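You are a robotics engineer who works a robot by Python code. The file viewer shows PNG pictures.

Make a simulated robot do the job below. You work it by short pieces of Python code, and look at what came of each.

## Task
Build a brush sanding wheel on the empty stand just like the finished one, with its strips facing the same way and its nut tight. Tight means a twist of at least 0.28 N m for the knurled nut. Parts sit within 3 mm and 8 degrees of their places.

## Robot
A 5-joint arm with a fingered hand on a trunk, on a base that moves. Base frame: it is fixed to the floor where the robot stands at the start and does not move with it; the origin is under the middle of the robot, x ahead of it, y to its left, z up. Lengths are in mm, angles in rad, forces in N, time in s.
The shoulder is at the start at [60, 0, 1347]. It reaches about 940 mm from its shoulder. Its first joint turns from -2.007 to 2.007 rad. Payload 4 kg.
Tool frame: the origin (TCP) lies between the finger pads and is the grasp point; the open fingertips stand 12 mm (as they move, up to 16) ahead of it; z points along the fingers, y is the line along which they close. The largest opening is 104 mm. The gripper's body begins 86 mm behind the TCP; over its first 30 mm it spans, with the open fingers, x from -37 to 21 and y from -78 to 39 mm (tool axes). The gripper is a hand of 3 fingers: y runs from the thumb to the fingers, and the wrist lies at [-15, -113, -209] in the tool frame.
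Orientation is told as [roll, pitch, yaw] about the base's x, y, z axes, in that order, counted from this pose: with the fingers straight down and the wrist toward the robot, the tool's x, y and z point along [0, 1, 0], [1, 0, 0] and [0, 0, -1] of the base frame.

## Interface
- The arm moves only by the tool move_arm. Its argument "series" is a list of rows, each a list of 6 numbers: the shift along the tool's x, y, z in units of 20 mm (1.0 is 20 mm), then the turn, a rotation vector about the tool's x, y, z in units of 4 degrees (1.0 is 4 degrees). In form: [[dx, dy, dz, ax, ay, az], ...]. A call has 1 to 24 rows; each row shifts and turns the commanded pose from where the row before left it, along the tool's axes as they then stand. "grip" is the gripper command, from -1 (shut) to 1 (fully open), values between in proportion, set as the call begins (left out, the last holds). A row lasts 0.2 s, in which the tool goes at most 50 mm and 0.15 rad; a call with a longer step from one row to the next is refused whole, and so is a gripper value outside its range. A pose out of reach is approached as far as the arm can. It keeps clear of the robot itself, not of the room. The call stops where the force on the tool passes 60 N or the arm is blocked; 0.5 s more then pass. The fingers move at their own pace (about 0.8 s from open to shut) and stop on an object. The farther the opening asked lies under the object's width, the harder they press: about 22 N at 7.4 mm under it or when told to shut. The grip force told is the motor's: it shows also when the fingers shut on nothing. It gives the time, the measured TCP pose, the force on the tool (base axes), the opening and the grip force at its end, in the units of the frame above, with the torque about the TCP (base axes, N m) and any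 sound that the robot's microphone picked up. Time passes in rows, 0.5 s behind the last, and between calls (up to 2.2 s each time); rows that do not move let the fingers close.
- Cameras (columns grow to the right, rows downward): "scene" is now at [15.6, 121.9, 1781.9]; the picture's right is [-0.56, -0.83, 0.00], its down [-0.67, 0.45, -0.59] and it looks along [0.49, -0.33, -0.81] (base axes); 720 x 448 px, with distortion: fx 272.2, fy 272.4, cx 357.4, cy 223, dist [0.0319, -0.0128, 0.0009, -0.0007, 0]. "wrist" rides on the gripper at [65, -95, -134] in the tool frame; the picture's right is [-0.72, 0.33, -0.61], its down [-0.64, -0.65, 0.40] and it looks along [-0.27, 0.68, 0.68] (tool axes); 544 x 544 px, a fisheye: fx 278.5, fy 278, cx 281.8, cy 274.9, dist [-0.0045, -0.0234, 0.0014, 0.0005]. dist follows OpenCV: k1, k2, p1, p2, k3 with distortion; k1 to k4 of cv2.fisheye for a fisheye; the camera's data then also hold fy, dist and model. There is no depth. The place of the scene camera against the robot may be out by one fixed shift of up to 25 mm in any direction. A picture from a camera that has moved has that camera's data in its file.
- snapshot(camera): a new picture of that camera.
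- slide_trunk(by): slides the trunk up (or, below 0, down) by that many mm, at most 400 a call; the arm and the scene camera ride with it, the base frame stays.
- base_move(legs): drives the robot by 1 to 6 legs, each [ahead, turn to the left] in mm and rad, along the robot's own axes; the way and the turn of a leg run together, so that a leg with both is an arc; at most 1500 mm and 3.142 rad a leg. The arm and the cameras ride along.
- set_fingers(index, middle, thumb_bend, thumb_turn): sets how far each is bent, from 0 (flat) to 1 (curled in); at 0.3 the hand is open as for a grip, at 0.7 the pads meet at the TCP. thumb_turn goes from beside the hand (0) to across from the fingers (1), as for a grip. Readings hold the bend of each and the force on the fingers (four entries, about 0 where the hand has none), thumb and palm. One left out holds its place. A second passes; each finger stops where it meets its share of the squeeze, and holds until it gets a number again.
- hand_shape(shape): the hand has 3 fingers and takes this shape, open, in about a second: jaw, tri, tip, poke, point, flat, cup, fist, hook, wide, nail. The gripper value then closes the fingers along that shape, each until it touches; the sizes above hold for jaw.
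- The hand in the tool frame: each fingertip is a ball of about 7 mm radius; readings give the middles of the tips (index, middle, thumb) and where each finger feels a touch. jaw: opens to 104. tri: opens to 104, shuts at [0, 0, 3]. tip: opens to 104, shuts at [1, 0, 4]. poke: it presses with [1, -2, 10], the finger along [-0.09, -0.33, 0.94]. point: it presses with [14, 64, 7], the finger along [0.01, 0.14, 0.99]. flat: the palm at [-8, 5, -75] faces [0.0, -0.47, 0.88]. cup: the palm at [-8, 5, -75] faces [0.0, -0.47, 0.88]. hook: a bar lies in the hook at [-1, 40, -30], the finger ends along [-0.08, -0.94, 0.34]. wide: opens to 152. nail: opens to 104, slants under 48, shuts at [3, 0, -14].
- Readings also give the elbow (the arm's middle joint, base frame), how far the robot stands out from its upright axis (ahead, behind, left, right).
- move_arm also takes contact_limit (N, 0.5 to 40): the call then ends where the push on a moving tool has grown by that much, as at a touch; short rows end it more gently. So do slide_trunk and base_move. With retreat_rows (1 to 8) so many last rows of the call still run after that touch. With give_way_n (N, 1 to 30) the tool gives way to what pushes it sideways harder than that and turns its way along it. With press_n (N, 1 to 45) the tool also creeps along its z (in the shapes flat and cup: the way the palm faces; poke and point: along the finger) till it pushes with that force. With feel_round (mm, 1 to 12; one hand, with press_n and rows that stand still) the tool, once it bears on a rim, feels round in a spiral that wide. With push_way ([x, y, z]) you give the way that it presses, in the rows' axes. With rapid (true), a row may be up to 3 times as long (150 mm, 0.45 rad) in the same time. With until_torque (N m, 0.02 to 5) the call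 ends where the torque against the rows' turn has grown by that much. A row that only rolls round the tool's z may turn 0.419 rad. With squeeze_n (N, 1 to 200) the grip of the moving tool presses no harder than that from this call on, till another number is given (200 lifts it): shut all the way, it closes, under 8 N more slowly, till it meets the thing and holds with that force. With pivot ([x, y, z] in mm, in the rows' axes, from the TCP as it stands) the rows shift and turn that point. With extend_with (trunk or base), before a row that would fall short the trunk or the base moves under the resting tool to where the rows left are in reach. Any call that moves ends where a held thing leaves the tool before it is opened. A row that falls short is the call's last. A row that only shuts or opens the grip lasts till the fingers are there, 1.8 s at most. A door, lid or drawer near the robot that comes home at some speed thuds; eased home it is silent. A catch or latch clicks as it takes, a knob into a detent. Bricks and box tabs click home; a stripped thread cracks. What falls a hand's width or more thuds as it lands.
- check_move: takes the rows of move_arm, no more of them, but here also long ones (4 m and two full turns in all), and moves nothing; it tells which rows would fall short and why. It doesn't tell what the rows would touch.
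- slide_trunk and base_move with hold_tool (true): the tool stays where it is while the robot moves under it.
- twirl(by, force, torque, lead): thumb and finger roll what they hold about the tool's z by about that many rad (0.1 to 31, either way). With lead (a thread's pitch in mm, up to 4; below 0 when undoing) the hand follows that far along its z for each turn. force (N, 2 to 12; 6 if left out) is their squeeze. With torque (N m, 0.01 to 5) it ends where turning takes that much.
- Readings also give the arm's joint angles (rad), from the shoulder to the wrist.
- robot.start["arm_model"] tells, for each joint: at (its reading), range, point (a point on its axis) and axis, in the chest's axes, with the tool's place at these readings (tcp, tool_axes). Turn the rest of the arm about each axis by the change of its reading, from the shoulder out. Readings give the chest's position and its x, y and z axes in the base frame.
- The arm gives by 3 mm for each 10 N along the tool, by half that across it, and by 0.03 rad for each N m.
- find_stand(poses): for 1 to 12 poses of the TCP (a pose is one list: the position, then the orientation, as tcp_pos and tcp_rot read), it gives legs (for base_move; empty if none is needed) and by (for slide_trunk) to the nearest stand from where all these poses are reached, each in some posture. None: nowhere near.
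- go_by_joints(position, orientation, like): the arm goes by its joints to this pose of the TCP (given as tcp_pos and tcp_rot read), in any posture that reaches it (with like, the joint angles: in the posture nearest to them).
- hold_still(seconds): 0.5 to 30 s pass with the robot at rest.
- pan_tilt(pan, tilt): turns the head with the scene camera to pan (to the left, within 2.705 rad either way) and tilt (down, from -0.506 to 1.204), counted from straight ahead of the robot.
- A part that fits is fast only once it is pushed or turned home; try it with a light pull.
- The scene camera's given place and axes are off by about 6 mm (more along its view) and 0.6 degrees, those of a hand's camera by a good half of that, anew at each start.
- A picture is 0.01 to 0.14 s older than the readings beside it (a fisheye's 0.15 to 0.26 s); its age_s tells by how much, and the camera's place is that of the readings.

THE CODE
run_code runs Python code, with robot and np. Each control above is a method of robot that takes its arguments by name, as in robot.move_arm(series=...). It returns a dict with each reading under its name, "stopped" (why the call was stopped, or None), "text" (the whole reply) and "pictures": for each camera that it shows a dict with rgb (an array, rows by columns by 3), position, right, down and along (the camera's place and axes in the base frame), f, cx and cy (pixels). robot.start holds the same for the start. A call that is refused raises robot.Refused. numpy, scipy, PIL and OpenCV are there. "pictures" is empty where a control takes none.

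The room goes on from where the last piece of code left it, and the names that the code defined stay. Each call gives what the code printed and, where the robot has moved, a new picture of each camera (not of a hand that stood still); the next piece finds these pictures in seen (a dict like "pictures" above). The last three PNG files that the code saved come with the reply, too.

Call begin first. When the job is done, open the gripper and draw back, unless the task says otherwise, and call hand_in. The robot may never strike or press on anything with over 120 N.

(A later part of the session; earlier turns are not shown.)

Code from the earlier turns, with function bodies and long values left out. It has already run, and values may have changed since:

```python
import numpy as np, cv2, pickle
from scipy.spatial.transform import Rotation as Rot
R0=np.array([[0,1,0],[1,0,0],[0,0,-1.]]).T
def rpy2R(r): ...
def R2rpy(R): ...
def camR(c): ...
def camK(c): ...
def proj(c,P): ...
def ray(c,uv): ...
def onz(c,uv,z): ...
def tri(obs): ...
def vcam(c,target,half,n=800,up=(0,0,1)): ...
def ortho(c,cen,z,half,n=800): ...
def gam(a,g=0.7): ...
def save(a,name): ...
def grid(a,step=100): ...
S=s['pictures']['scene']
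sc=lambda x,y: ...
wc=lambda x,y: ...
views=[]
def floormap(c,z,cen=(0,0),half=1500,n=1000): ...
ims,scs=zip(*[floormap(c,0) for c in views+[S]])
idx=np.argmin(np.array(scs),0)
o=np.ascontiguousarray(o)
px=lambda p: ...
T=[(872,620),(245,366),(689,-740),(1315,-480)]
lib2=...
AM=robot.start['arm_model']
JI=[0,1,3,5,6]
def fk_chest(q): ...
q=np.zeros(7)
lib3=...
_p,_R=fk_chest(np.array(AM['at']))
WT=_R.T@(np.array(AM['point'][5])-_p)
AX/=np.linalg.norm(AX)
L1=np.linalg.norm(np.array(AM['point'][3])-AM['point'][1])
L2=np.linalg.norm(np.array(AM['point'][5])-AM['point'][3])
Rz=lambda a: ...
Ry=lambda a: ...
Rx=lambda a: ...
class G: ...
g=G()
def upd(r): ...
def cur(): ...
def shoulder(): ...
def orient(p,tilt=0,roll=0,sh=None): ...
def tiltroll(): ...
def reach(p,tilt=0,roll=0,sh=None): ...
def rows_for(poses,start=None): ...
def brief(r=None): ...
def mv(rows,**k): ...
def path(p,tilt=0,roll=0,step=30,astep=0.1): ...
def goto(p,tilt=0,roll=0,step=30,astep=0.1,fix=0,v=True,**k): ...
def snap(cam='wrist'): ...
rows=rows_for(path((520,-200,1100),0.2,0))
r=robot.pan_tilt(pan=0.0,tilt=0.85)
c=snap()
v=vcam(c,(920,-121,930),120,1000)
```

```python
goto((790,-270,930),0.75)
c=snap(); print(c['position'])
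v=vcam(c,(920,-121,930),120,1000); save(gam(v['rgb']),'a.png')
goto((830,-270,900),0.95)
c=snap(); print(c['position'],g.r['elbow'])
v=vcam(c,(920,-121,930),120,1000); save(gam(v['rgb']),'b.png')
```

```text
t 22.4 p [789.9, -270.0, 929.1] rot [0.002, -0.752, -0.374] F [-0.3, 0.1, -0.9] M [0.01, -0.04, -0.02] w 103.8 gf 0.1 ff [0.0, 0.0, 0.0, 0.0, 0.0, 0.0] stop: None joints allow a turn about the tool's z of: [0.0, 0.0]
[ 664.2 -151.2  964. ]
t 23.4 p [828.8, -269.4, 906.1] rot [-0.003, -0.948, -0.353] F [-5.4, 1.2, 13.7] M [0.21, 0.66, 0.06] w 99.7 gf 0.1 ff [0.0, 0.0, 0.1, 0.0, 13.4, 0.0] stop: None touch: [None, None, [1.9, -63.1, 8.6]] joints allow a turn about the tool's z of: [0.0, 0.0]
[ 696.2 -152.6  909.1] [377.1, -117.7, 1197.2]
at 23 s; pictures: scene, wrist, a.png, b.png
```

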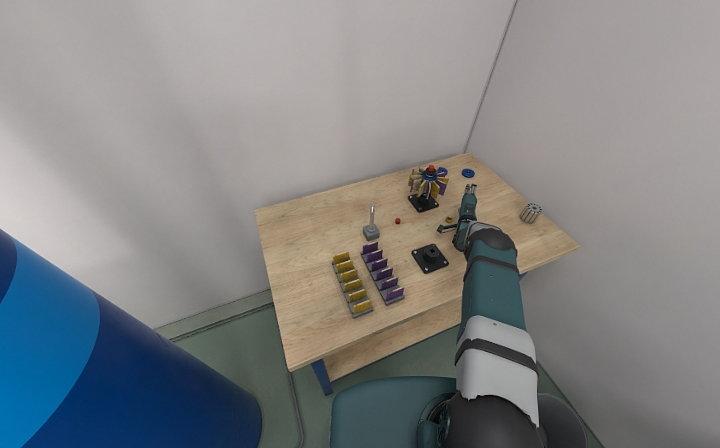

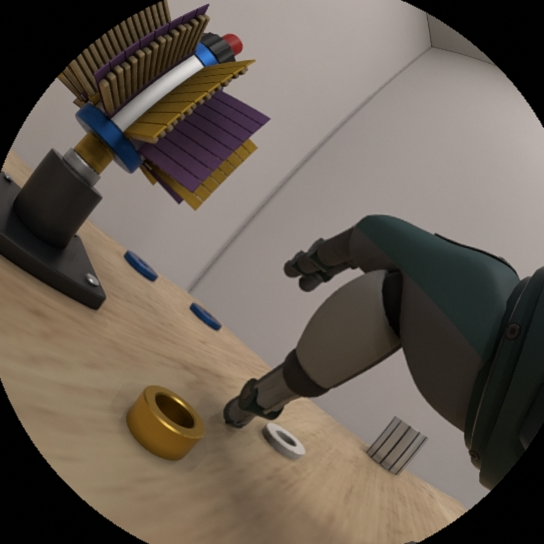

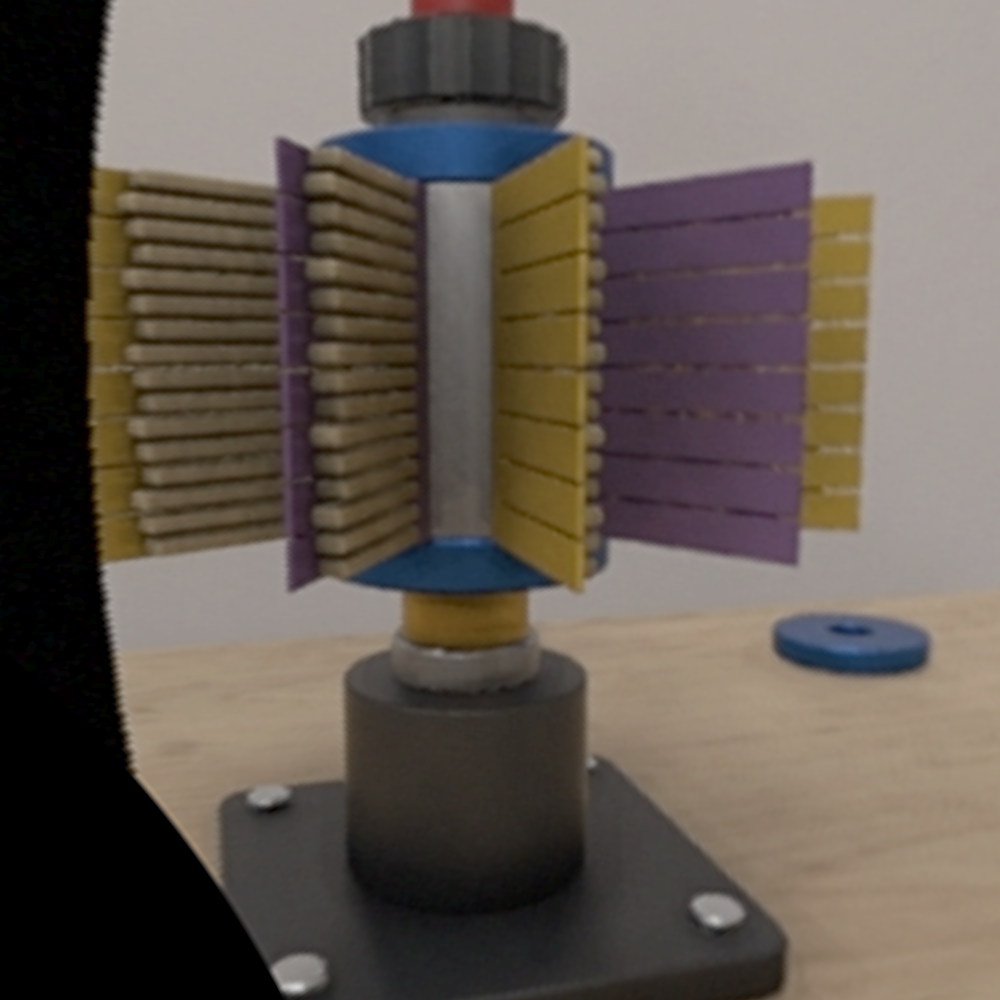

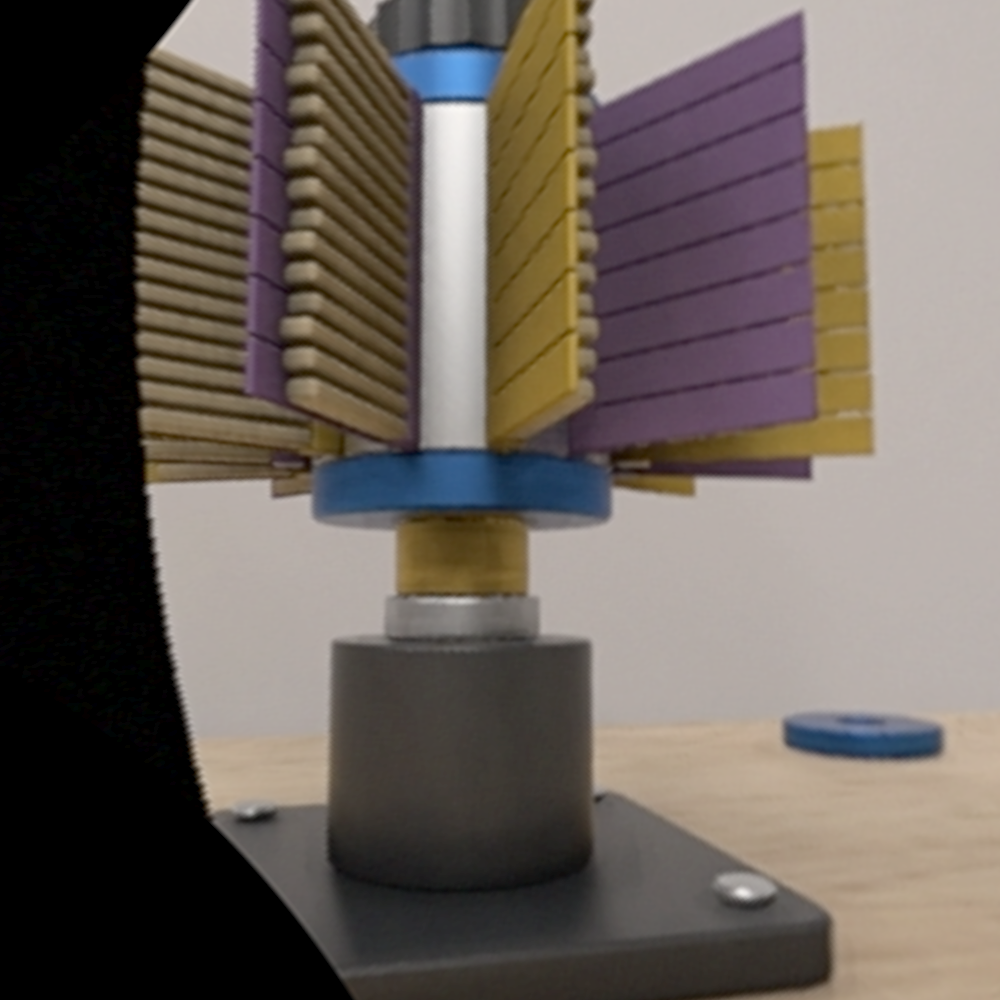

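```python
p,R=cur(); print(p+R@np.array([1.9,-63.1,8.6]))
goto((820,-270,960),0.9)
goto((700,-220,1020),0.1)
c=snap()
goto((600,-150,1000),0.0)
c=snap()
goto((520,-20,1020),0.0)
c=snap()
save(np.hstack([g.log[-3]['rgb'],g.log[-2]['rgb']]),'a.png')
```

```text
[ 801.47  -257.333  849.827]
t 24.3 p [821.2, -269.6, 955.4] rot [-0.001, -0.905, -0.359] F [0.5, 0.1, 0.6] M [-0.02, 0.01, 0.02] w 98.0 gf 0.0 ff [0.0, 0.1, 0.0, 0.0, 0.1, 0.0] stop: None joints allow a turn about the tool's z of: [0.0, 0.0]
t 26.9 p [701.1, -219.4, 1017.9] rot [0.003, -0.1, -0.357] F [0.6, 0.2, -0.6] M [0.0, -0.01, -0.02] w 97.8 gf 0.1 ff [0.0, 0.0, 0.1, 0.0, 0.0, 0.1] stop: None joints allow a turn about the tool's z of: [0.0, 0.0]
t 29.2 p [597.2, -150.7, 1001.8] rot [-0.004, -0.006, -0.294] F [-0.3, 0.2, 0.3] M [-0.01, 0.02, 0.01] w 97.8 gf 0.0 ff [0.1, 0.0, 0.0, 0.0, 0.0, 0.0] stop: None joints allow a turn about the tool's z of: [0.0, 0.0]
t 31.9 p [522.3, -19.0, 1019.7] rot [0.001, 0.008, -0.076] F [-0.1, 0.4, 0.6] M [0.02, -0.02, -0.01] w 97.8 gf 0.0 ff [0.0, 0.0, 0.0, 0.1, 0.1, 0.1] stop: None joints allow a turn about the tool's z of: [0.0, 0.0]
at 33 s; pictures: scene, wrist, a.png
```

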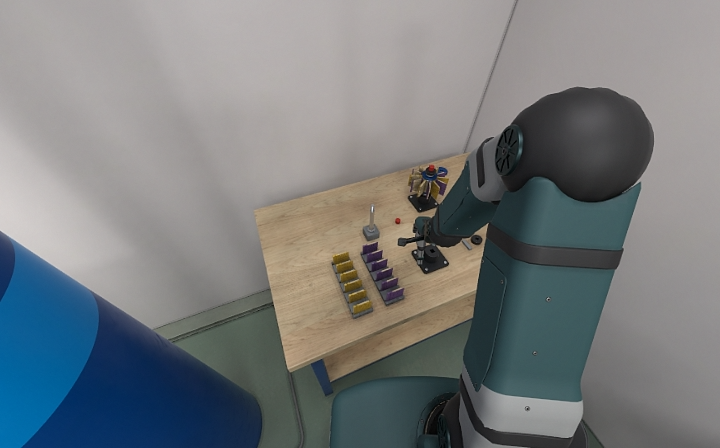

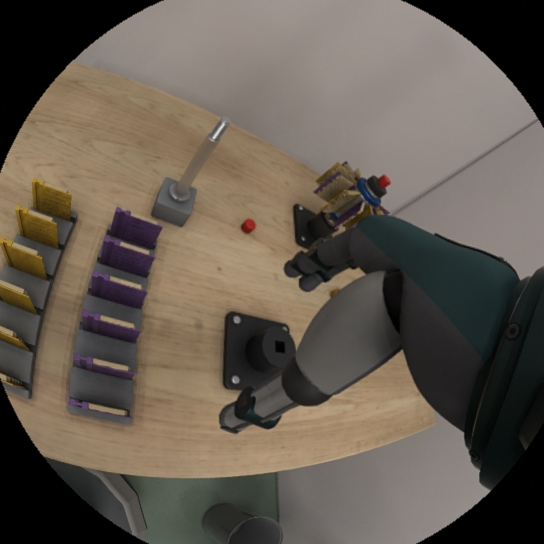

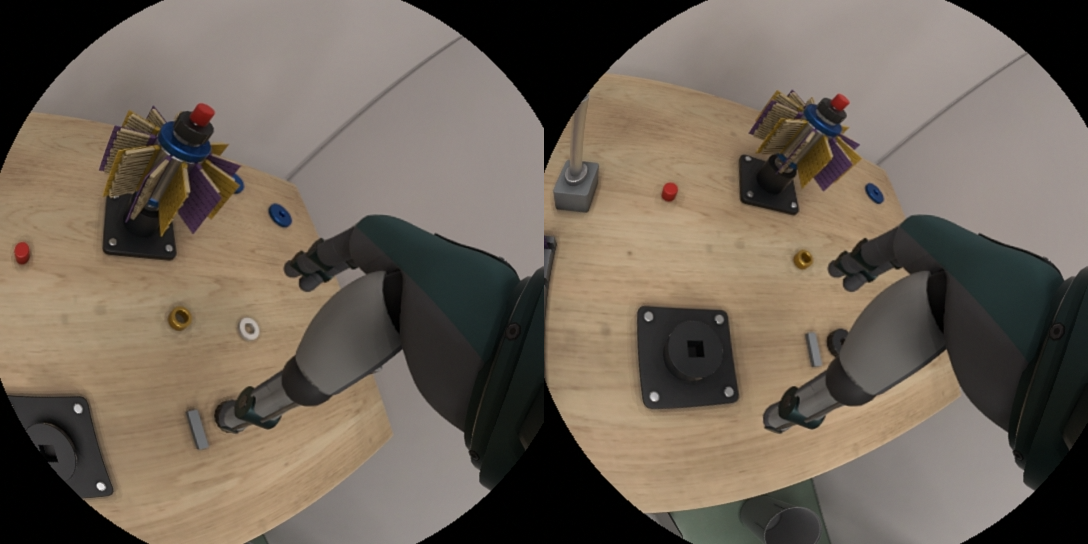

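```python
upd(robot.hand_shape(shape='jaw')); brief()
goto((520,40,1000),0.0)
c=snap()
v=vcam(c,(480,140,880),130,1000); save(gam(v['rgb']),'a.png')
goto((560,60,990),0.5)
c=snap()
v=vcam(c,(520,140,880),150,1000); save(gam(v['rgb']),'b.png')
save(ortho(g.log[-2],(600,50),850,250,1000),'c.png')
```

```text
t 35.8 p [522.4, -18.9, 1019.6] rot [0.001, 0.008, -0.076] F [0.2, -0.8, 0.3] M [-0.01, 0.02, 0.0] w 97.8 gf 0.2 ff [0.0, 0.0, 0.1, 0.0, 0.0, 0.0] stop: None
t 37.2 p [520.0, 40.2, 999.2] rot [-0.001, 0.001, 0.05] F [-0.4, 0.6, -0.2] M [-0.03, 0.01, 0.02] w 97.8 gf 0.1 ff [0.0, 0.0, 0.0, 0.0, 0.0, 0.0] stop: None joints allow a turn about the tool's z of: [0.0, 0.0]
t 40.6 p [559.9, 59.5, 991.1] rot [0.001, -0.5, 0.088] F [0.3, 1.0, 0.3] M [0.01, -0.01, -0.02] w 97.8 gf 0.1 ff [0.0, 0.0, 0.0, 0.0, 0.1, 0.1] stop: None joints allow a turn about the tool's z of: [0.0, 0.0]
at 41 s; pictures: scene, wrist, a.png, b.png, c.png
```

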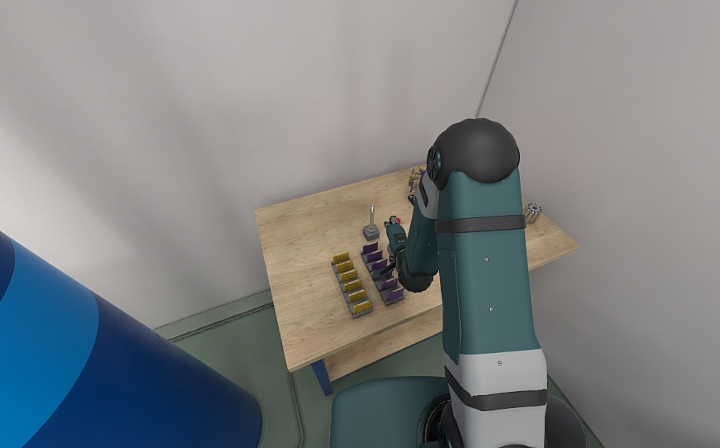

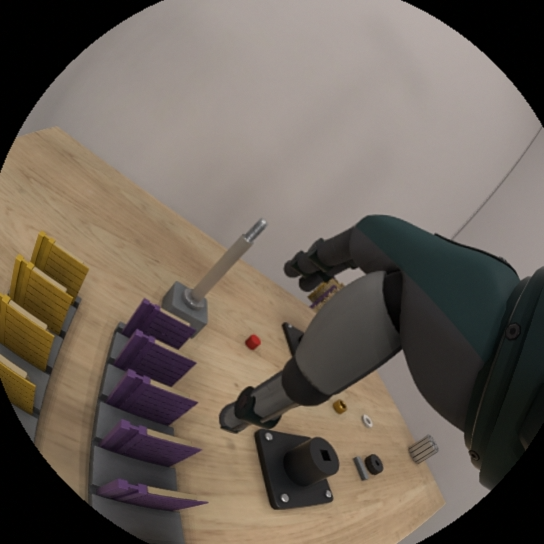

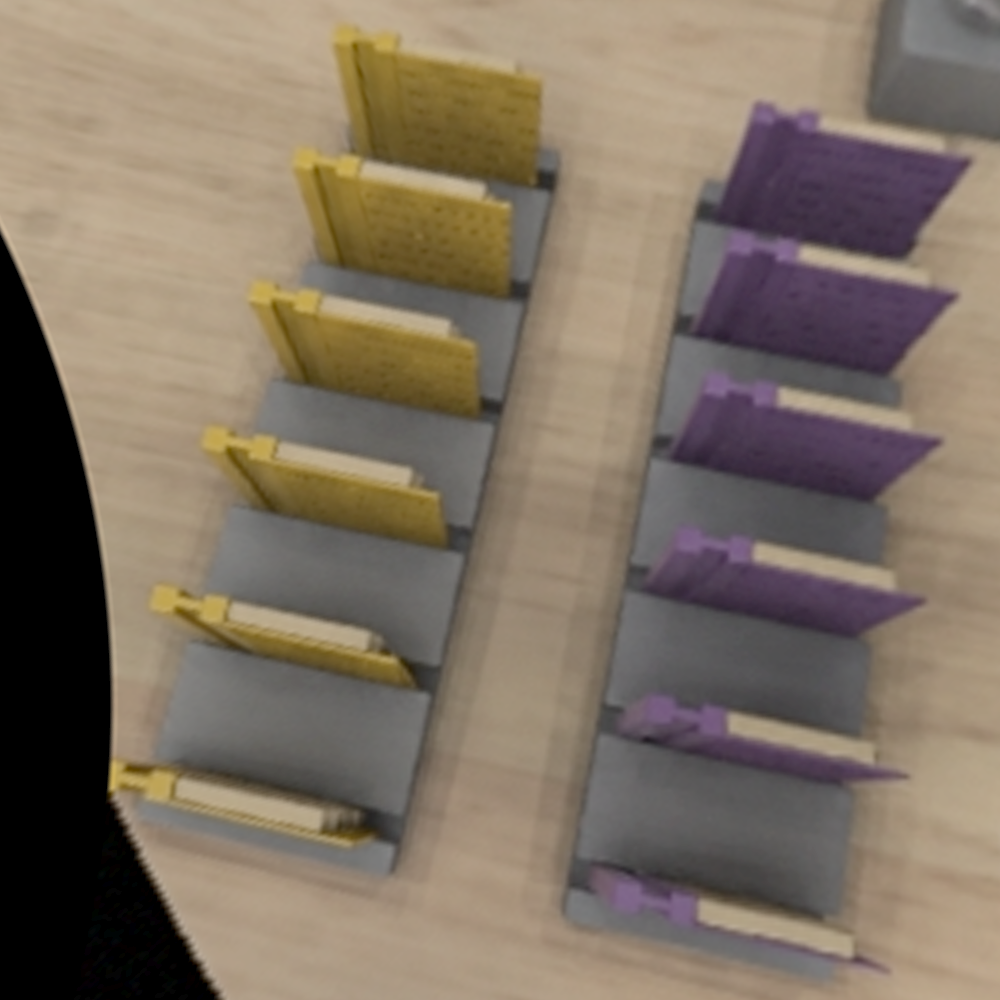

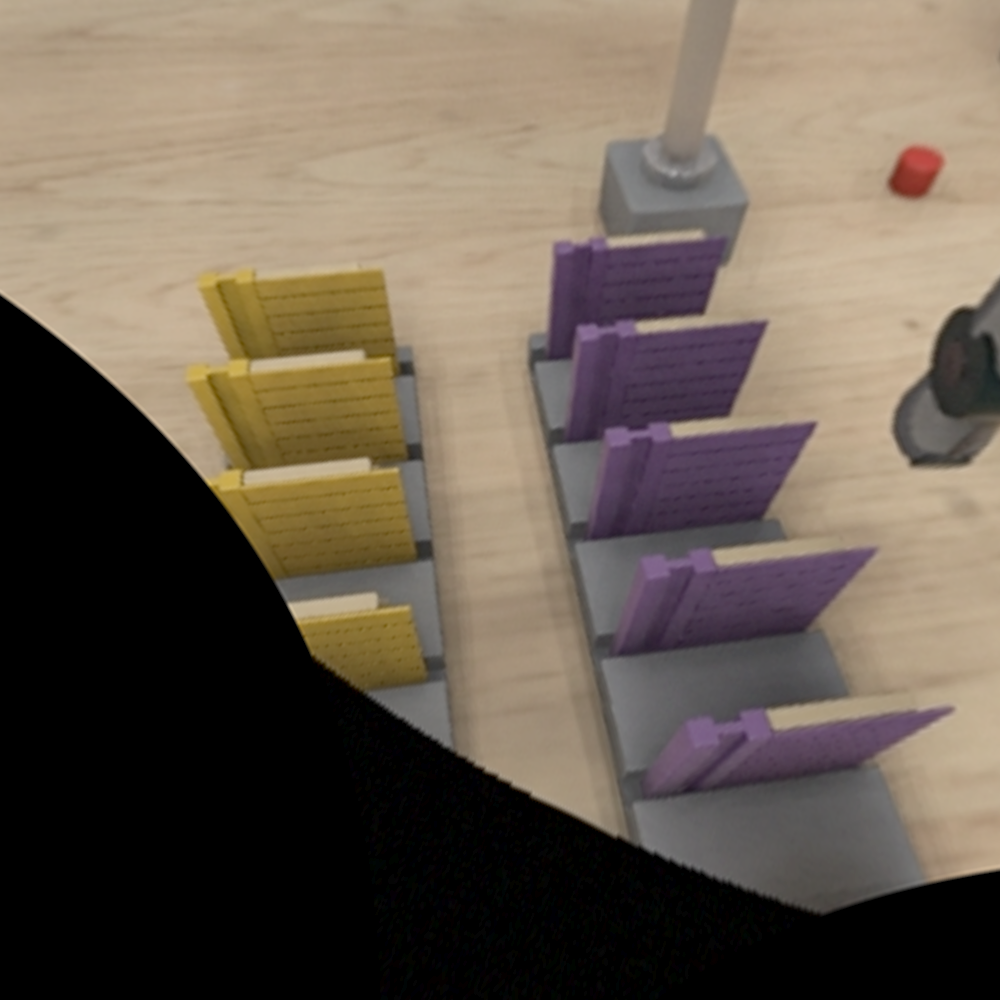

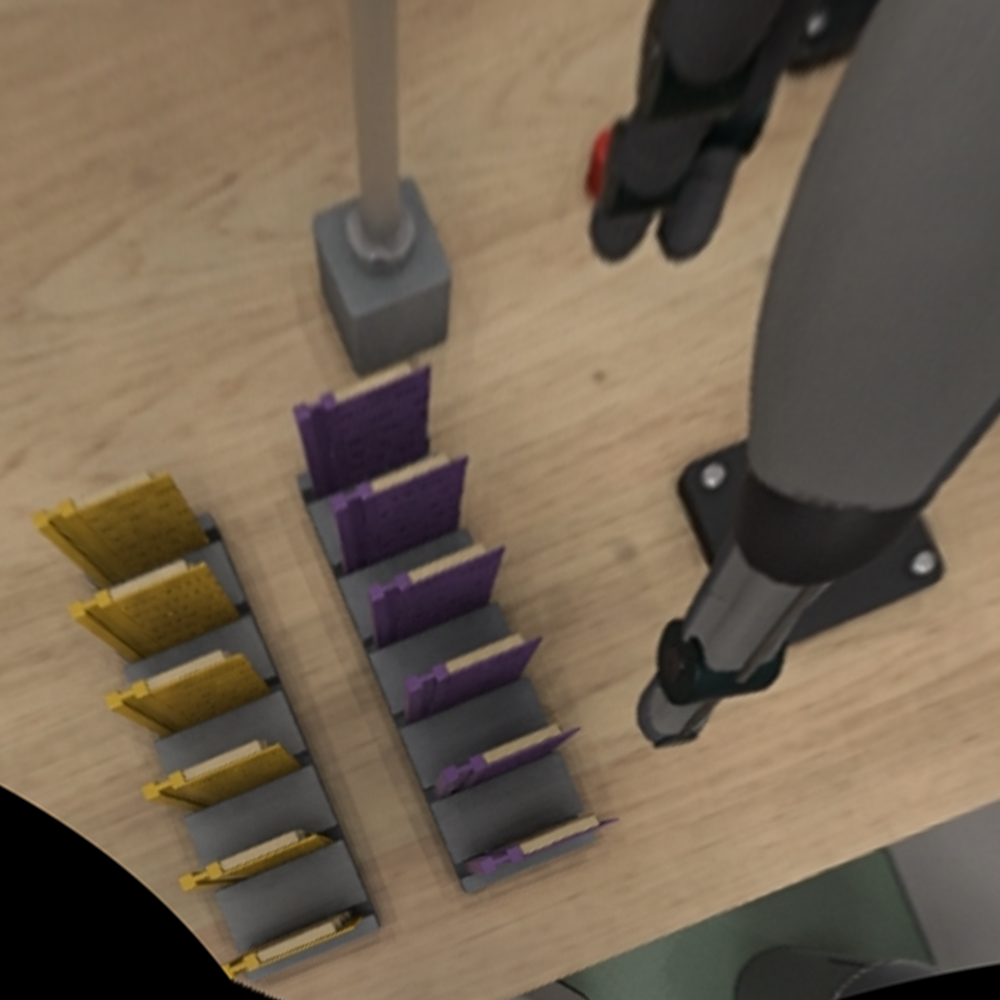

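```python
import time
print(g.r['bend'],g.r['fingertips'])
mv([[0]*6]*2,grip=1.0); brief(); print(g.r['bend'],g.r['fingertips'])
goto((540,20,1080),0.2,v=False)
for p,t,ro in [((560,-200,1060),0.0,0.5),((600,-200,1040),-0.2,0.0),((640,-250,1030),0.1,-0.5),((700,-380,1000),0.1,0.0),((720,-420,1000),0.3,0.5),((640,-560,1000),0.1,0.0)]:
    print(reach(p,t,ro)[0]); goto(p,t,ro); snap()
save(np.vstack([np.hstack([c['rgb'] for c in g.log[-6:-3]]),np.hstack([c['rgb'] for c in g.log[-3:]])]),'a.png')
```

```text
[0.3, 0.3, 0.35, 0.97] [[6.4, 56.9, 2.6], [-11.0, 58.5, 3.4], [0.1, -59.8, 0.9]]
t 44.3 p [559.8, 59.7, 991.1] rot [0.001, -0.5, 0.09] F [0.6, 0.2, -0.5] M [-0.01, -0.01, 0.01] w 97.8 gf 0.0 ff [0.0, 0.0, 0.0, 0.0, 0.1, 0.1] stop: None mean force: [-0.26, -0.07, -0.15] joints allow a turn about the tool's z of: [0.0, 0.0]
[0.3, 0.3, 0.35, 0.97] [[6.4, 56.9, 2.6], [-11.0, 58.5, 3.4], [0.1, -59.8, 0.9]]
414.5826200777243
t 48.8 p [565.2, -199.6, 1058.8] rot [0.292, 0.06, -0.827] F [-0.2, -0.5, -0.2] M [0.04, 0.03, 0.01] w 97.8 gf 0.1 ff [0.0, 0.0, 0.0, 0.1, 0.1, 0.0] stop: None joints allow a turn about the tool's z of: [0.0, 0.0]
506.0357532242939
t 51.5 p [596.0, -202.3, 1040.2] rot [-0.003, 0.201, -0.382] F [0.0, -0.6, -0.3] M [0.02, 0.02, 0.0] w 97.8 gf 0.1 ff [0.1, 0.0, 0.0, 0.0, 0.0, 0.1] stop: None joints allow a turn about the tool's z of: [0.0, 0.0]
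499.79620020659604
t 54.1 p [641.6, -250.6, 1030.1] rot [-0.332, -0.032, -0.006] F [0.0, -0.7, 0.6] M [0.04, -0.01, -0.02] w 97.8 gf 0.0 ff [0.1, 0.1, 0.0, 0.1, 0.0, 0.0] stop: None joints allow a turn about the tool's z of: [0.0, 0.0]
611.7044863453405
t 57.0 p [699.2, -376.7, 1002.6] rot [0.004, -0.106, -0.558] F [-0.5, -0.6, 0.2] M [-0.01, 0.02, -0.03] w 97.8 gf 0.1 ff [0.0, 0.1, 0.0, 0.1, 0.1, 0.0] stop: None joints allow a turn about the tool's z of: [0.0, 0.0]
610.9157784671438
t 59.5 p [721.4, -421.5, 997.6] rot [0.412, -0.212, -1.008] F [0.2, -1.1, 0.9] M [0.02, 0.02, -0.02] w 97.8 gf 0.0 ff [0.0, 0.0, 0.0, 0.0, 0.1, 0.1] stop: None joints allow a turn about the tool's z of: [0.0, 0.0]
673.3002566318828
t 62.1 p [641.1, -560.7, 1001.2] rot [-0.006, -0.099, -0.777] F [0.3, -0.3, -0.1] M [0.02, 0.02, 0.02] w 97.8 gf 0.0 ff [0.0, 0.0, 0.0, 0.0, 0.0, 0.1] stop: None joints allow a turn about the tool's z of: [0.0, 0.0]
at 63 s; pictures: scene, wrist, a.png
```

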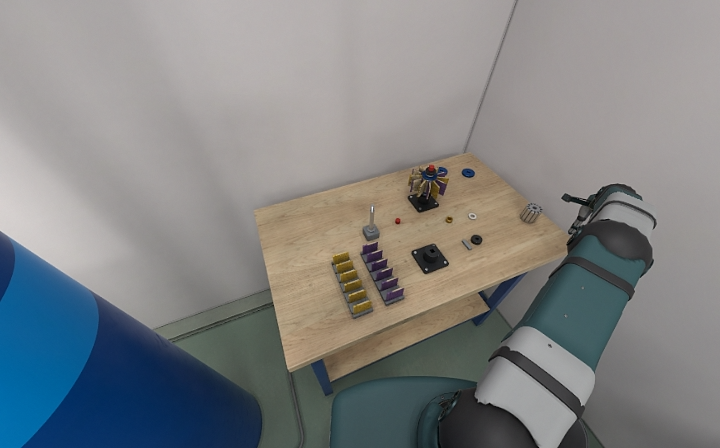

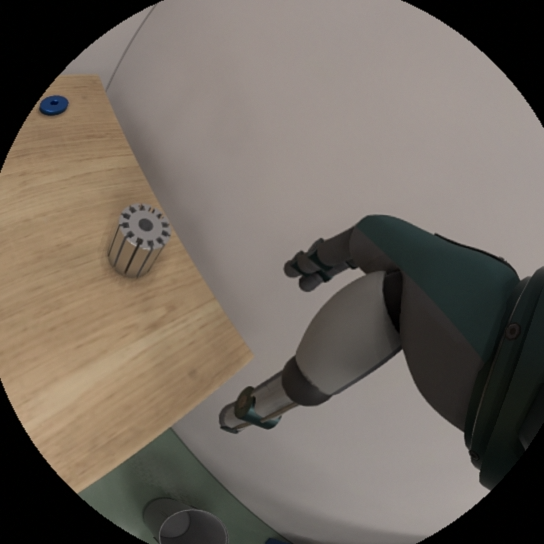

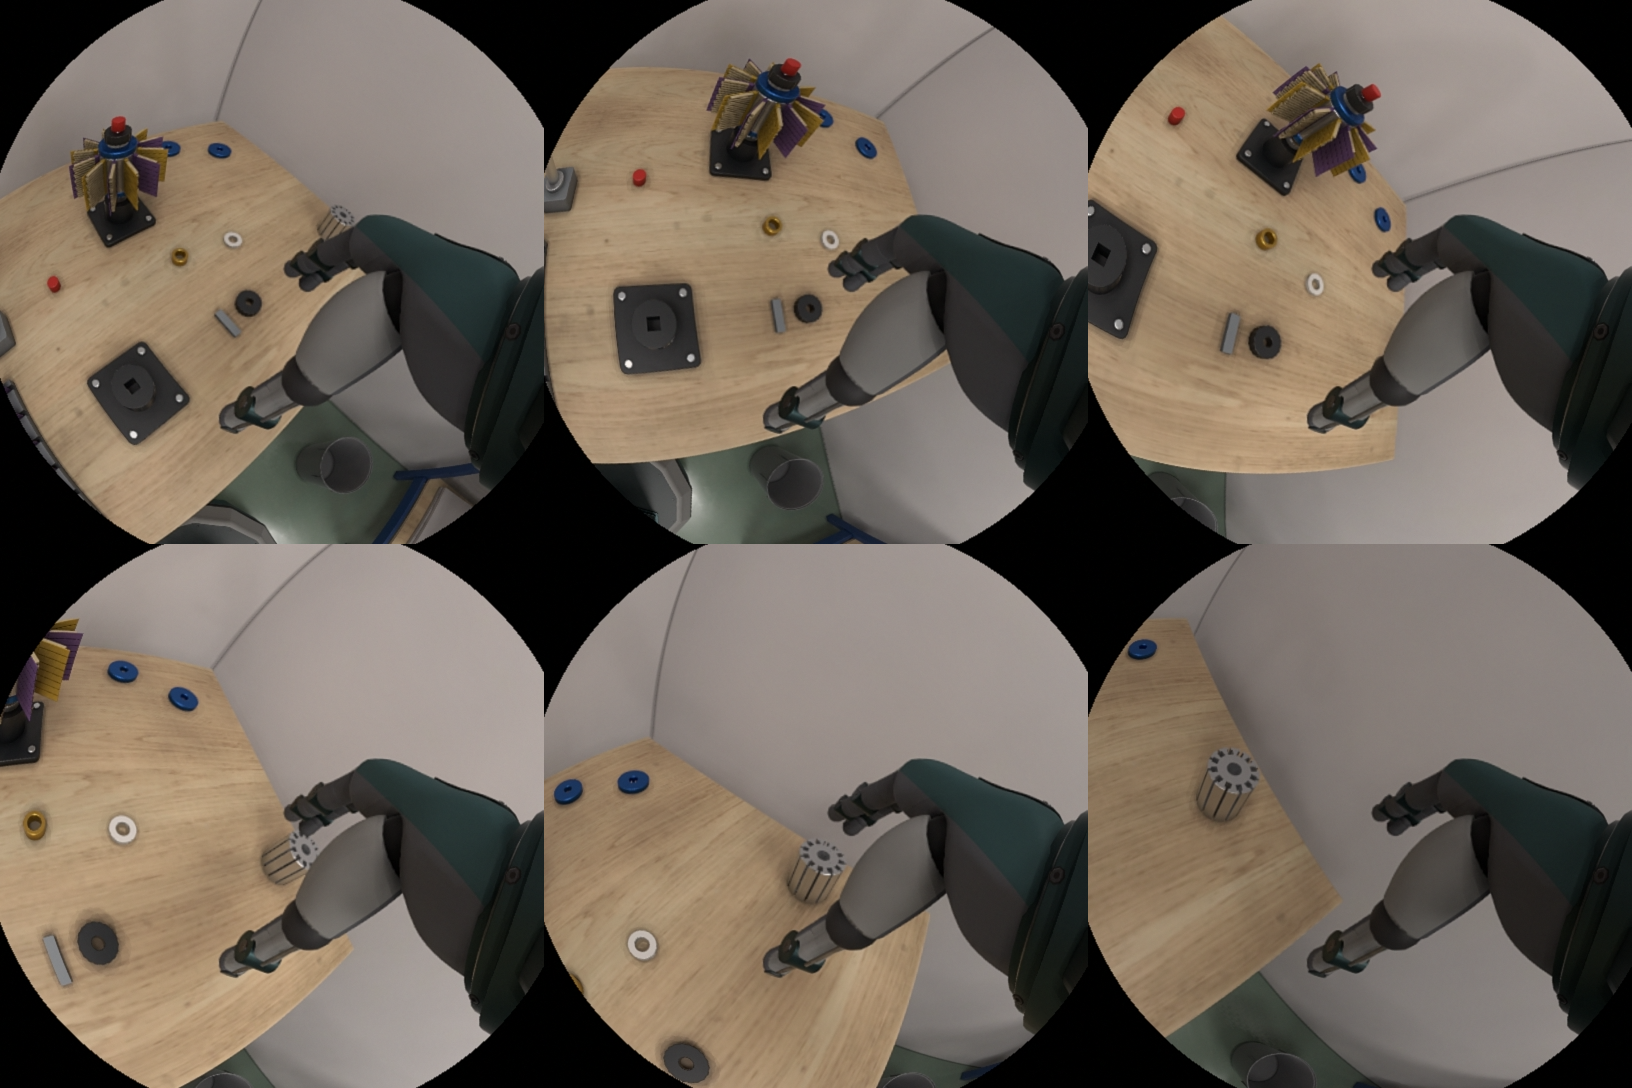

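```python
from scipy.optimize import least_squares
from scipy import ndimage as ndi
c=g.log[5]; p,R=c['tcp']
print(R.T@(c['position']-p),(R.T@camR(c)).T)
ms=[(c['tcp'][1].T@(c['position']-c['tcp'][0]),c['tcp'][1].T@camR(c)) for c in g.log]
print(np.array([m[0] for m in ms]).std(0), np.array([Rot.from_matrix(ms[0][1].T@m[1]).as_rotvec() for m in ms]).std(0))
def corr(c,x):
    Rc=camR(c); d=dict(c); d['position']=c['position']+Rc@x[:3]; R2=Rc@Rot.from_rotvec(x[3:6]).as_matrix()
    d['right'],d['down'],d['along']=R2.T; return d
def woodmask(c):
    a=cv2.GaussianBlur(c['rgb'],(0,0),1).astype(float); r_,g_,b_=a[...,0],a[...,1],a[...,2]
    m=(r_>110)&(r_/(b_+1)>1.25)&(r_/(b_+1)<1.95)&(r_/(g_+1)>1.1)&(r_/(g_+1)<1.35)
    yy,xx=np.mgrid[:544,:544]; m&=np.hypot(xx-282,yy-275)<275
    return ndi.binary_erosion(m,iterations=6)
use=[c for i,c in enumerate(g.log) if i not in(1,2)]
X,Y=np.meshgrid(np.arange(400,1100,2.0),np.arange(-650,400,2.0)); P0=np.c_[X.ravel(),Y.ravel(),np.full(X.size,850.)]
def oimg(c,sig):
    uv=proj(c,P0).astype(np.float32); u=uv[:,0].reshape(X.shape); v=uv[:,1].reshape(X.shape)
    I=np.log(cv2.remap(c['rgb'].astype(np.float32).mean(2),u,v,cv2.INTER_LINEAR)+5)
    M=cv2.remap(woodmask(c).astype(np.float32),u,v,cv2.INTER_LINEAR)>0.99
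    d=np.linalg.norm(P0-c['position'],axis=1).reshape(X.shape); M&=(d<480)
    Mf=M.astype(np.float32); f=lambda s:cv2.GaussianBlur(I*Mf,(0,0),s)/(cv2.GaussianBlur(Mf,(0,0),s)+1e-6)
    return (f(sig)-f(sig*4))*Mf, ndi.binary_erosion(M,iterations=3)
def stepfit(x,sig):
    cs=[corr(c,x) for c in use]; global P0
    P0[:,2]=x[6]
    Is,Ms=zip(*[oimg(c,sig) for c in cs]); Is=np.array(Is); Ms=np.array(Ms)
    n=Ms.sum(0); mean=(Is*Ms).sum(0)/np.maximum(n,1); gy,gx=np.gradient(mean,2.0)
    Js=np.zeros((len(use),)+X.shape+(7,),np.float32)
    for i,c in enumerate(cs):
        m=Ms[i]&(n>=2); P=P0[m.ravel()]; uv=proj(c,P)
        for k in range(7):
            dx=np.zeros(7); h=0.1 if k<3 or k==6 else 1e-4; dx[k]=h
            D=(onz(corr(use[i],x+dx),uv,x[6]+dx[6])-P)/h
            Js[i][m,k]=-(gx[m]*D[:,0]+gy[m]*D[:,1])
    Jm=Js.sum(0)/np.maximum(n,1)[...,None]; A=[];b=[]
    for i in range(len(use)):
        m=Ms[i]&(n>=2); A.append(Js[i][m]-Jm[m]); b.append(Is[i][m]-mean[m])
    A=np.vstack(A).astype(float); b=np.hstack(b); w=1/(1+(b/(2*b.std()))**2)
    d=-np.linalg.solve(A.T@(A*w[:,None]),A.T@(w*b)); return d,b.std(),Is[Ms].std()
x=np.array([0,0,0,0,0,0,850.])
t0=time.time()
for sig in [2,2,1.5,1,1,1,0.8,0.8]:
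    d,e,e0=stepfit(x,sig); x=x+d; print(sig,x[:3],x[3:6]*1000,x[6],round(e/e0,3),round(time.time()-t0))
```

```text
[  63.951  -95.507 -135.676] [[-0.72   0.326 -0.613]
 [-0.64  -0.653  0.404]
 [-0.269  0.683  0.679]]
[0.989 1.092 0.85 ] [0.001 0.002 0.001]
2 [-0.424  0.53  -0.849] [6.09  1.716 2.369] 850.111711923647 0.335 3
2 [-0.519  0.654 -0.984] [7.635 2.179 3.346] 850.0860186035487 0.32 6
1.5 [-0.636  0.754 -1.136] [8.404 2.506 3.57 ] 850.0473877685735 0.301 9
1 [-0.687  0.86  -1.323] [8.664 2.649 3.197] 850.026170977773 0.329 13
1 [-0.706  0.891 -1.397] [8.722 2.711 3.04 ] 850.0281273846255 0.329 16
1 [-0.714  0.902 -1.426] [8.731 2.739 2.973] 850.0313736933039 0.329 19
0.8 [-0.679  0.958 -1.484] [8.641 2.689 2.677] 850.0008361833003 0.363 22
0.8 [-0.667  0.979 -1.507] [8.584 2.68  2.549] 849.9869397240014 0.362 25
at 63 s; pictures: none, as the robot has not moved
```

```python
XC=x[:6].copy()
P0[:,2]=850
def pershift(cs):
    Is,Ms=zip(*[oimg(c,1.0) for c in cs]); Is=np.array(Is); Ms=np.array(Ms); n=Ms.sum(0); tot=(Is*Ms).sum(0)
    for i in range(len(cs)):
        m=Ms[i]&(n>=3); mean=(tot-Is[i]*Ms[i])/np.maximum(n-Ms[i],1); gy,gx=np.gradient(mean,2.0)
        A=np.c_[gx[m],gy[m],mean[m]]; sol=np.linalg.lstsq(A,Is[i][m],rcond=None)[0]; print(i,m.sum(),sol[:2]/sol[2],round(np.corrcoef(Is[i][m],mean[m])[0,1],3))
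pershift([corr(c,XC) for c in use])
for c in g.log: print(c['tcp'][1].T@(c['position']-c['tcp'][0]), c['age_s'])
a=[robot.snapshot(camera='wrist') for i in range(3)]
for r in a: print(r.get('tcp_pos'),r['pictures']['wrist']['position'],r['pictures']['wrist']['along'])
for i in range(3): print(robot.hold_still(seconds=0.5)['tcp_pos'])
print(a[0]['text'])
```

```text
0 20613 [-2.79   1.551] 0.792
1 27308 [ 0.263 -1.552] 0.948
2 24650 [-0.516  0.554] 0.933
3 16557 [0.32  0.548] 0.926
4 14887 [0.552 1.961] 0.843
5 12452 [-0.889  0.373] 0.94
6 21569 [ 0.943 -1.292] 0.947
7 25908 [-1.378 -0.458] 0.898
8 27827 [1.051 1.287] 0.877
9 27319 [ 0.152 -0.284] 0.957
10 22775 [ 2.244 -1.283] 0.86
11 11600 [ 0.109 -2.021] 0.918
[  65.187  -95.118 -135.388] 0.17
[  64.934  -93.314 -134.937] 0.165
[  63.349  -93.694 -135.802] 0.162
[  64.331  -96.217 -135.994] 0.175
[  64.252  -95.082 -135.231] 0.16
[  63.951  -95.507 -135.676] 0.161
[  62.799  -97.312 -136.066] 0.182
[  64.991  -94.525 -135.555] 0.17
[  61.673  -95.639 -137.291] 0.165
[  64.038  -94.224 -137.546] 0.182
[  64.006  -95.836 -135.904] 0.176
[  63.399  -93.829 -134.933] 0.173
[  65.585  -95.781 -137.059] 0.187
[  63.667  -96.228 -137.165] 0.185
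None [ 608.4 -438.4 1127.5] [ 0.342 -0.721 -0.603]
None [ 608.4 -438.4 1127.5] [ 0.342 -0.721 -0.603]
None [ 608.4 -438.4 1127.5] [ 0.342 -0.721 -0.603]
[641.5, -561.5, 1000.8]
[641.5, -561.5, 1000.8]
[641.5, -561.5, 1000.8]
taken
at 69 s; pictures: scene, wrist
```

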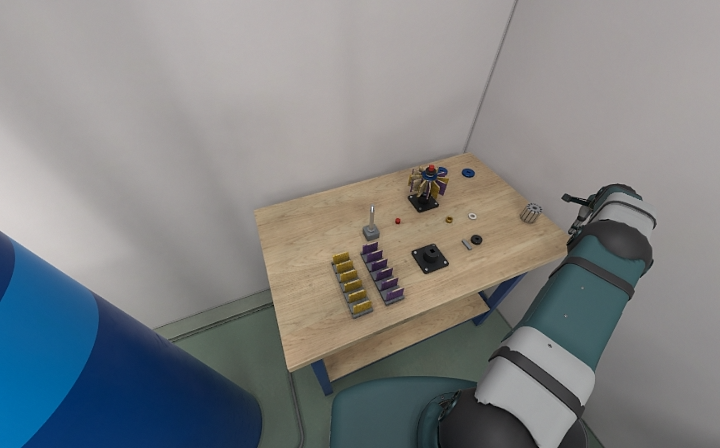

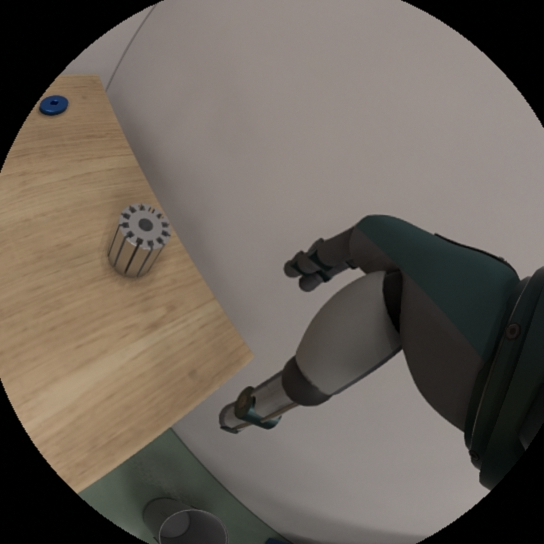

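```python
goto((640,-400,1040),0.1,v=False)
for p,t,ro in [((660,-300,980),0.0,0.0),((620,-170,980),0.0,0.0),((560,-140,970),0.0,0.0),((600,-110,1000),0.0,0.0),((590,-90,1060),0.0,0.0),((640,-50,1060),-0.1,0.3),((680,0,1080),0.0,0.0),((560,120,1060),0.0,0.0),((480,190,1020),0.0,0.0),((480,100,1000),0.0,0.0)]:
    goto(p,t,ro,v=False); robot.hold_still(seconds=0.5); snap()
brief()
lib4=r'''
from scipy import ndimage as ndi
from scipy.optimize import least_squares
ZT=850.
def corr(c,x):
    Rc=camR(c); d=dict(c); d['position']=c['position']+Rc@x[:3]; R2=Rc@Rot.from_rotvec(x[3:6]).as_matrix()
    d['right'],d['down'],d['along']=R2.T; return d
def wcorr(c,x):
    d=dict(c); d['position']=c['position']+x[:3]; R2=Rot.from_rotvec(x[3:6]).as_matrix()@camR(c)
    d['right'],d['down'],d['along']=R2.T; return d
_yy,_xx=np.mgrid[:544,:544]; CIRC=np.hypot(_xx-282,_yy-275)<282
def woodmask(c):
    if 'wm' in c: return c['wm']
    a=cv2.GaussianBlur(c['rgb'],(0,0),0.8).astype(float); r_,g_,b_=a[...,0],a[...,1],a[...,2]
    m=(r_>90)&(r_/(b_+1)>1.25)&(r_/(b_+1)<1.95)&(r_/(g_+1)>1.1)&(r_/(g_+1)<1.37)&CIRC
    m=ndi.binary_opening(m,iterations=5)
    c['wm']=ndi.binary_erosion(m,iterations=5).astype(np.float32); return c['wm']
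MX,MY=np.meshgrid(np.arange(250,1250,1.0),np.arange(-720,620,1.0))
def window(c,rad=380):
    p=c['position']; x0=int(max(0,p[0]-rad-250)); x1=int(min(MX.shape[1],p[0]+rad-250)); y0=int(max(0,p[1]-rad+720)); y1=int(min(MX.shape[0],p[1]+rad+720))
    return (slice(y0,y1),slice(x0,x1))
def band(I,M,s1,s2):
    f=lambda s:cv2.GaussianBlur(I*M,(0,0),s)/(cv2.GaussianBlur(M,(0,0),s)+1e-6)
    return (f(s1)-f(s2))*M
def oview(c,win,s1=1.0,s2=5.0):
    X=MX[win]; Y=MY[win]; P=np.c_[X.ravel(),Y.ravel(),np.full(X.size,ZT)]
    uv=proj(c,P).astype(np.float32); u=uv[:,0].reshape(X.shape); v=uv[:,1].reshape(X.shape)
    I=np.log(cv2.remap(c['rgb'].astype(np.float32).mean(2),u,v,cv2.INTER_CUBIC).clip(0)+5)
    M=(cv2.remap(woodmask(c),u,v,cv2.INTER_LINEAR)>0.99).astype(np.float32)
    D=(P-c['position']).reshape(X.shape+(3,)); d=np.linalg.norm(D,axis=2); foot=d/278*d/(c['position'][2]-ZT)
    M*=(foot<3.2)
    w=M*(cv2.GaussianBlur(M,(0,0),2)>0.95)/(1+(foot/1.3)**4)
    return band(I,M,s1,s2),w.astype(np.float32),D
def jac(D,gx,gy):
    # change of the back-projected picture for a shift/turn of the camera in base axes
    gz=-(gx*D[:,0]+gy*D[:,1])/D[:,2]; Gv=np.c_[gx,gy,gz]
    return -np.c_[Gv,np.cross(D,Gv)]
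def bundle(cs,pri,s1,s2,sig=(1.0,0.002),sn=0.05):
    N=len(cs); wins=[window(c) for c in cs]; data=[oview(c,w,s1,s2) for c,w in zip(cs,wins)]
    Wt=np.zeros(MX.shape,np.float32); T=Wt.copy()
    for (I,w,D),win in zip(data,wins): Wt[win]+=w; T[win]+=w*I
    mean=T/(Wt+1e-6); Wt[:]=0; T[:]=0
    for k,((I,w,D),win) in enumerate(zip(data,wins)):
        w*=1/(1+((I-mean[win])/0.012)**2)**2; Wt[win]+=w; T[win]+=w*I
    mean=T/(Wt+1e-6); gy,gx=np.gradient(mean); ok=ndi.binary_erosion(Wt>0.02,iterations=1)
    import scipy.sparse as sp
    H=np.zeros((6*N,6*N)); b=np.zeros(6*N); cols=[]; idx=np.arange(MX.size).reshape(MX.shape)
    for k,((I,w,D),win) in enumerate(zip(data,wins)):
        m=(w>0.003)&ok[win]; m[::2,:]=False; 
        m=(w>0.003)&ok[win]&((MX[win]+MY[win])%2==0)
        J=jac(D[m],gx[win][m],gy[win][m]); ww=w[m].astype(float); r=(I-mean[win])[m]
        H[6*k:6*k+6,6*k:6*k+6]=J.T@(J*ww[:,None]); b[6*k:6*k+6]=J.T@(ww*r)
        V=J*(ww/np.sqrt(Wt[win][m]))[:,None]; ii=idx[win][m]
        cols.append(sp.csc_matrix((V.T.ravel(),np.tile(ii,6),np.arange(7)*len(ii)),shape=(MX.size,6)))
    B=sp.hstack(cols).tocsr(); H-=(B.T@B).toarray(); H/=sn**2; b/=sn**2
    Pw=np.array([1/sig[0]**2]*3+[1/sig[1]**2]*3)
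    for k in range(N):
        e=posediff(cs[k],pri[k]); H[6*k:6*k+6,6*k:6*k+6]+=np.diag(Pw); b[6*k:6*k+6]+=Pw*e
    d=-np.linalg.solve(H,b).reshape(N,6)
    return [wcorr(c,x) for c,x in zip(cs,d)],d,mean,Wt
def posediff(a,b): return np.r_[a['position']-b['position'],Rot.from_matrix(camR(a)@camR(b).T).as_rotvec()]
'''
exec(lib4); open('lib4.py','w').write(lib4)
use=[c for i,c in enumerate(g.log) if i not in(1,2)]
for c in use: woodmask(c)
pri=[corr(c,XC) for c in use]; cs=list(pri); t0=time.time()
for s1,s2 in [(2,8),(1.5,6),(1,5),(1,5)]:
    cs,d,mean,Wt=bundle(cs,pri,s1,s2,sn=0.02); print(np.abs(d).mean(0)*[1,1,1,1000,1000,1000],time.time()-t0)
save(np.clip(128+mean.T[::-1,::-1]*2500,0,255).astype(np.uint8),'a.png')
```

```text
t 103.8 p [481.1, 101.8, 999.3] rot [0.001, 0.005, 0.202] F [0.1, -0.2, -0.6] M [-0.03, -0.03, -0.03] w 97.8 gf 0.2 ff [0.0, 0.1, 0.0, 0.0, 0.0, 0.0] stop: None joints allow a turn about the tool's z of: [0.0, 0.0]
[0.354 0.738 0.495 0.68  0.57  0.728] 6.840494155883789
[0.122 0.22  0.214 0.397 0.338 0.239] 12.844552040100098
[0.039 0.086 0.064 0.196 0.117 0.067] 18.806193828582764
[0.01  0.019 0.013 0.051 0.037 0.024] 24.858493328094482
at 106 s; pictures: scene, wrist, a.png
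```

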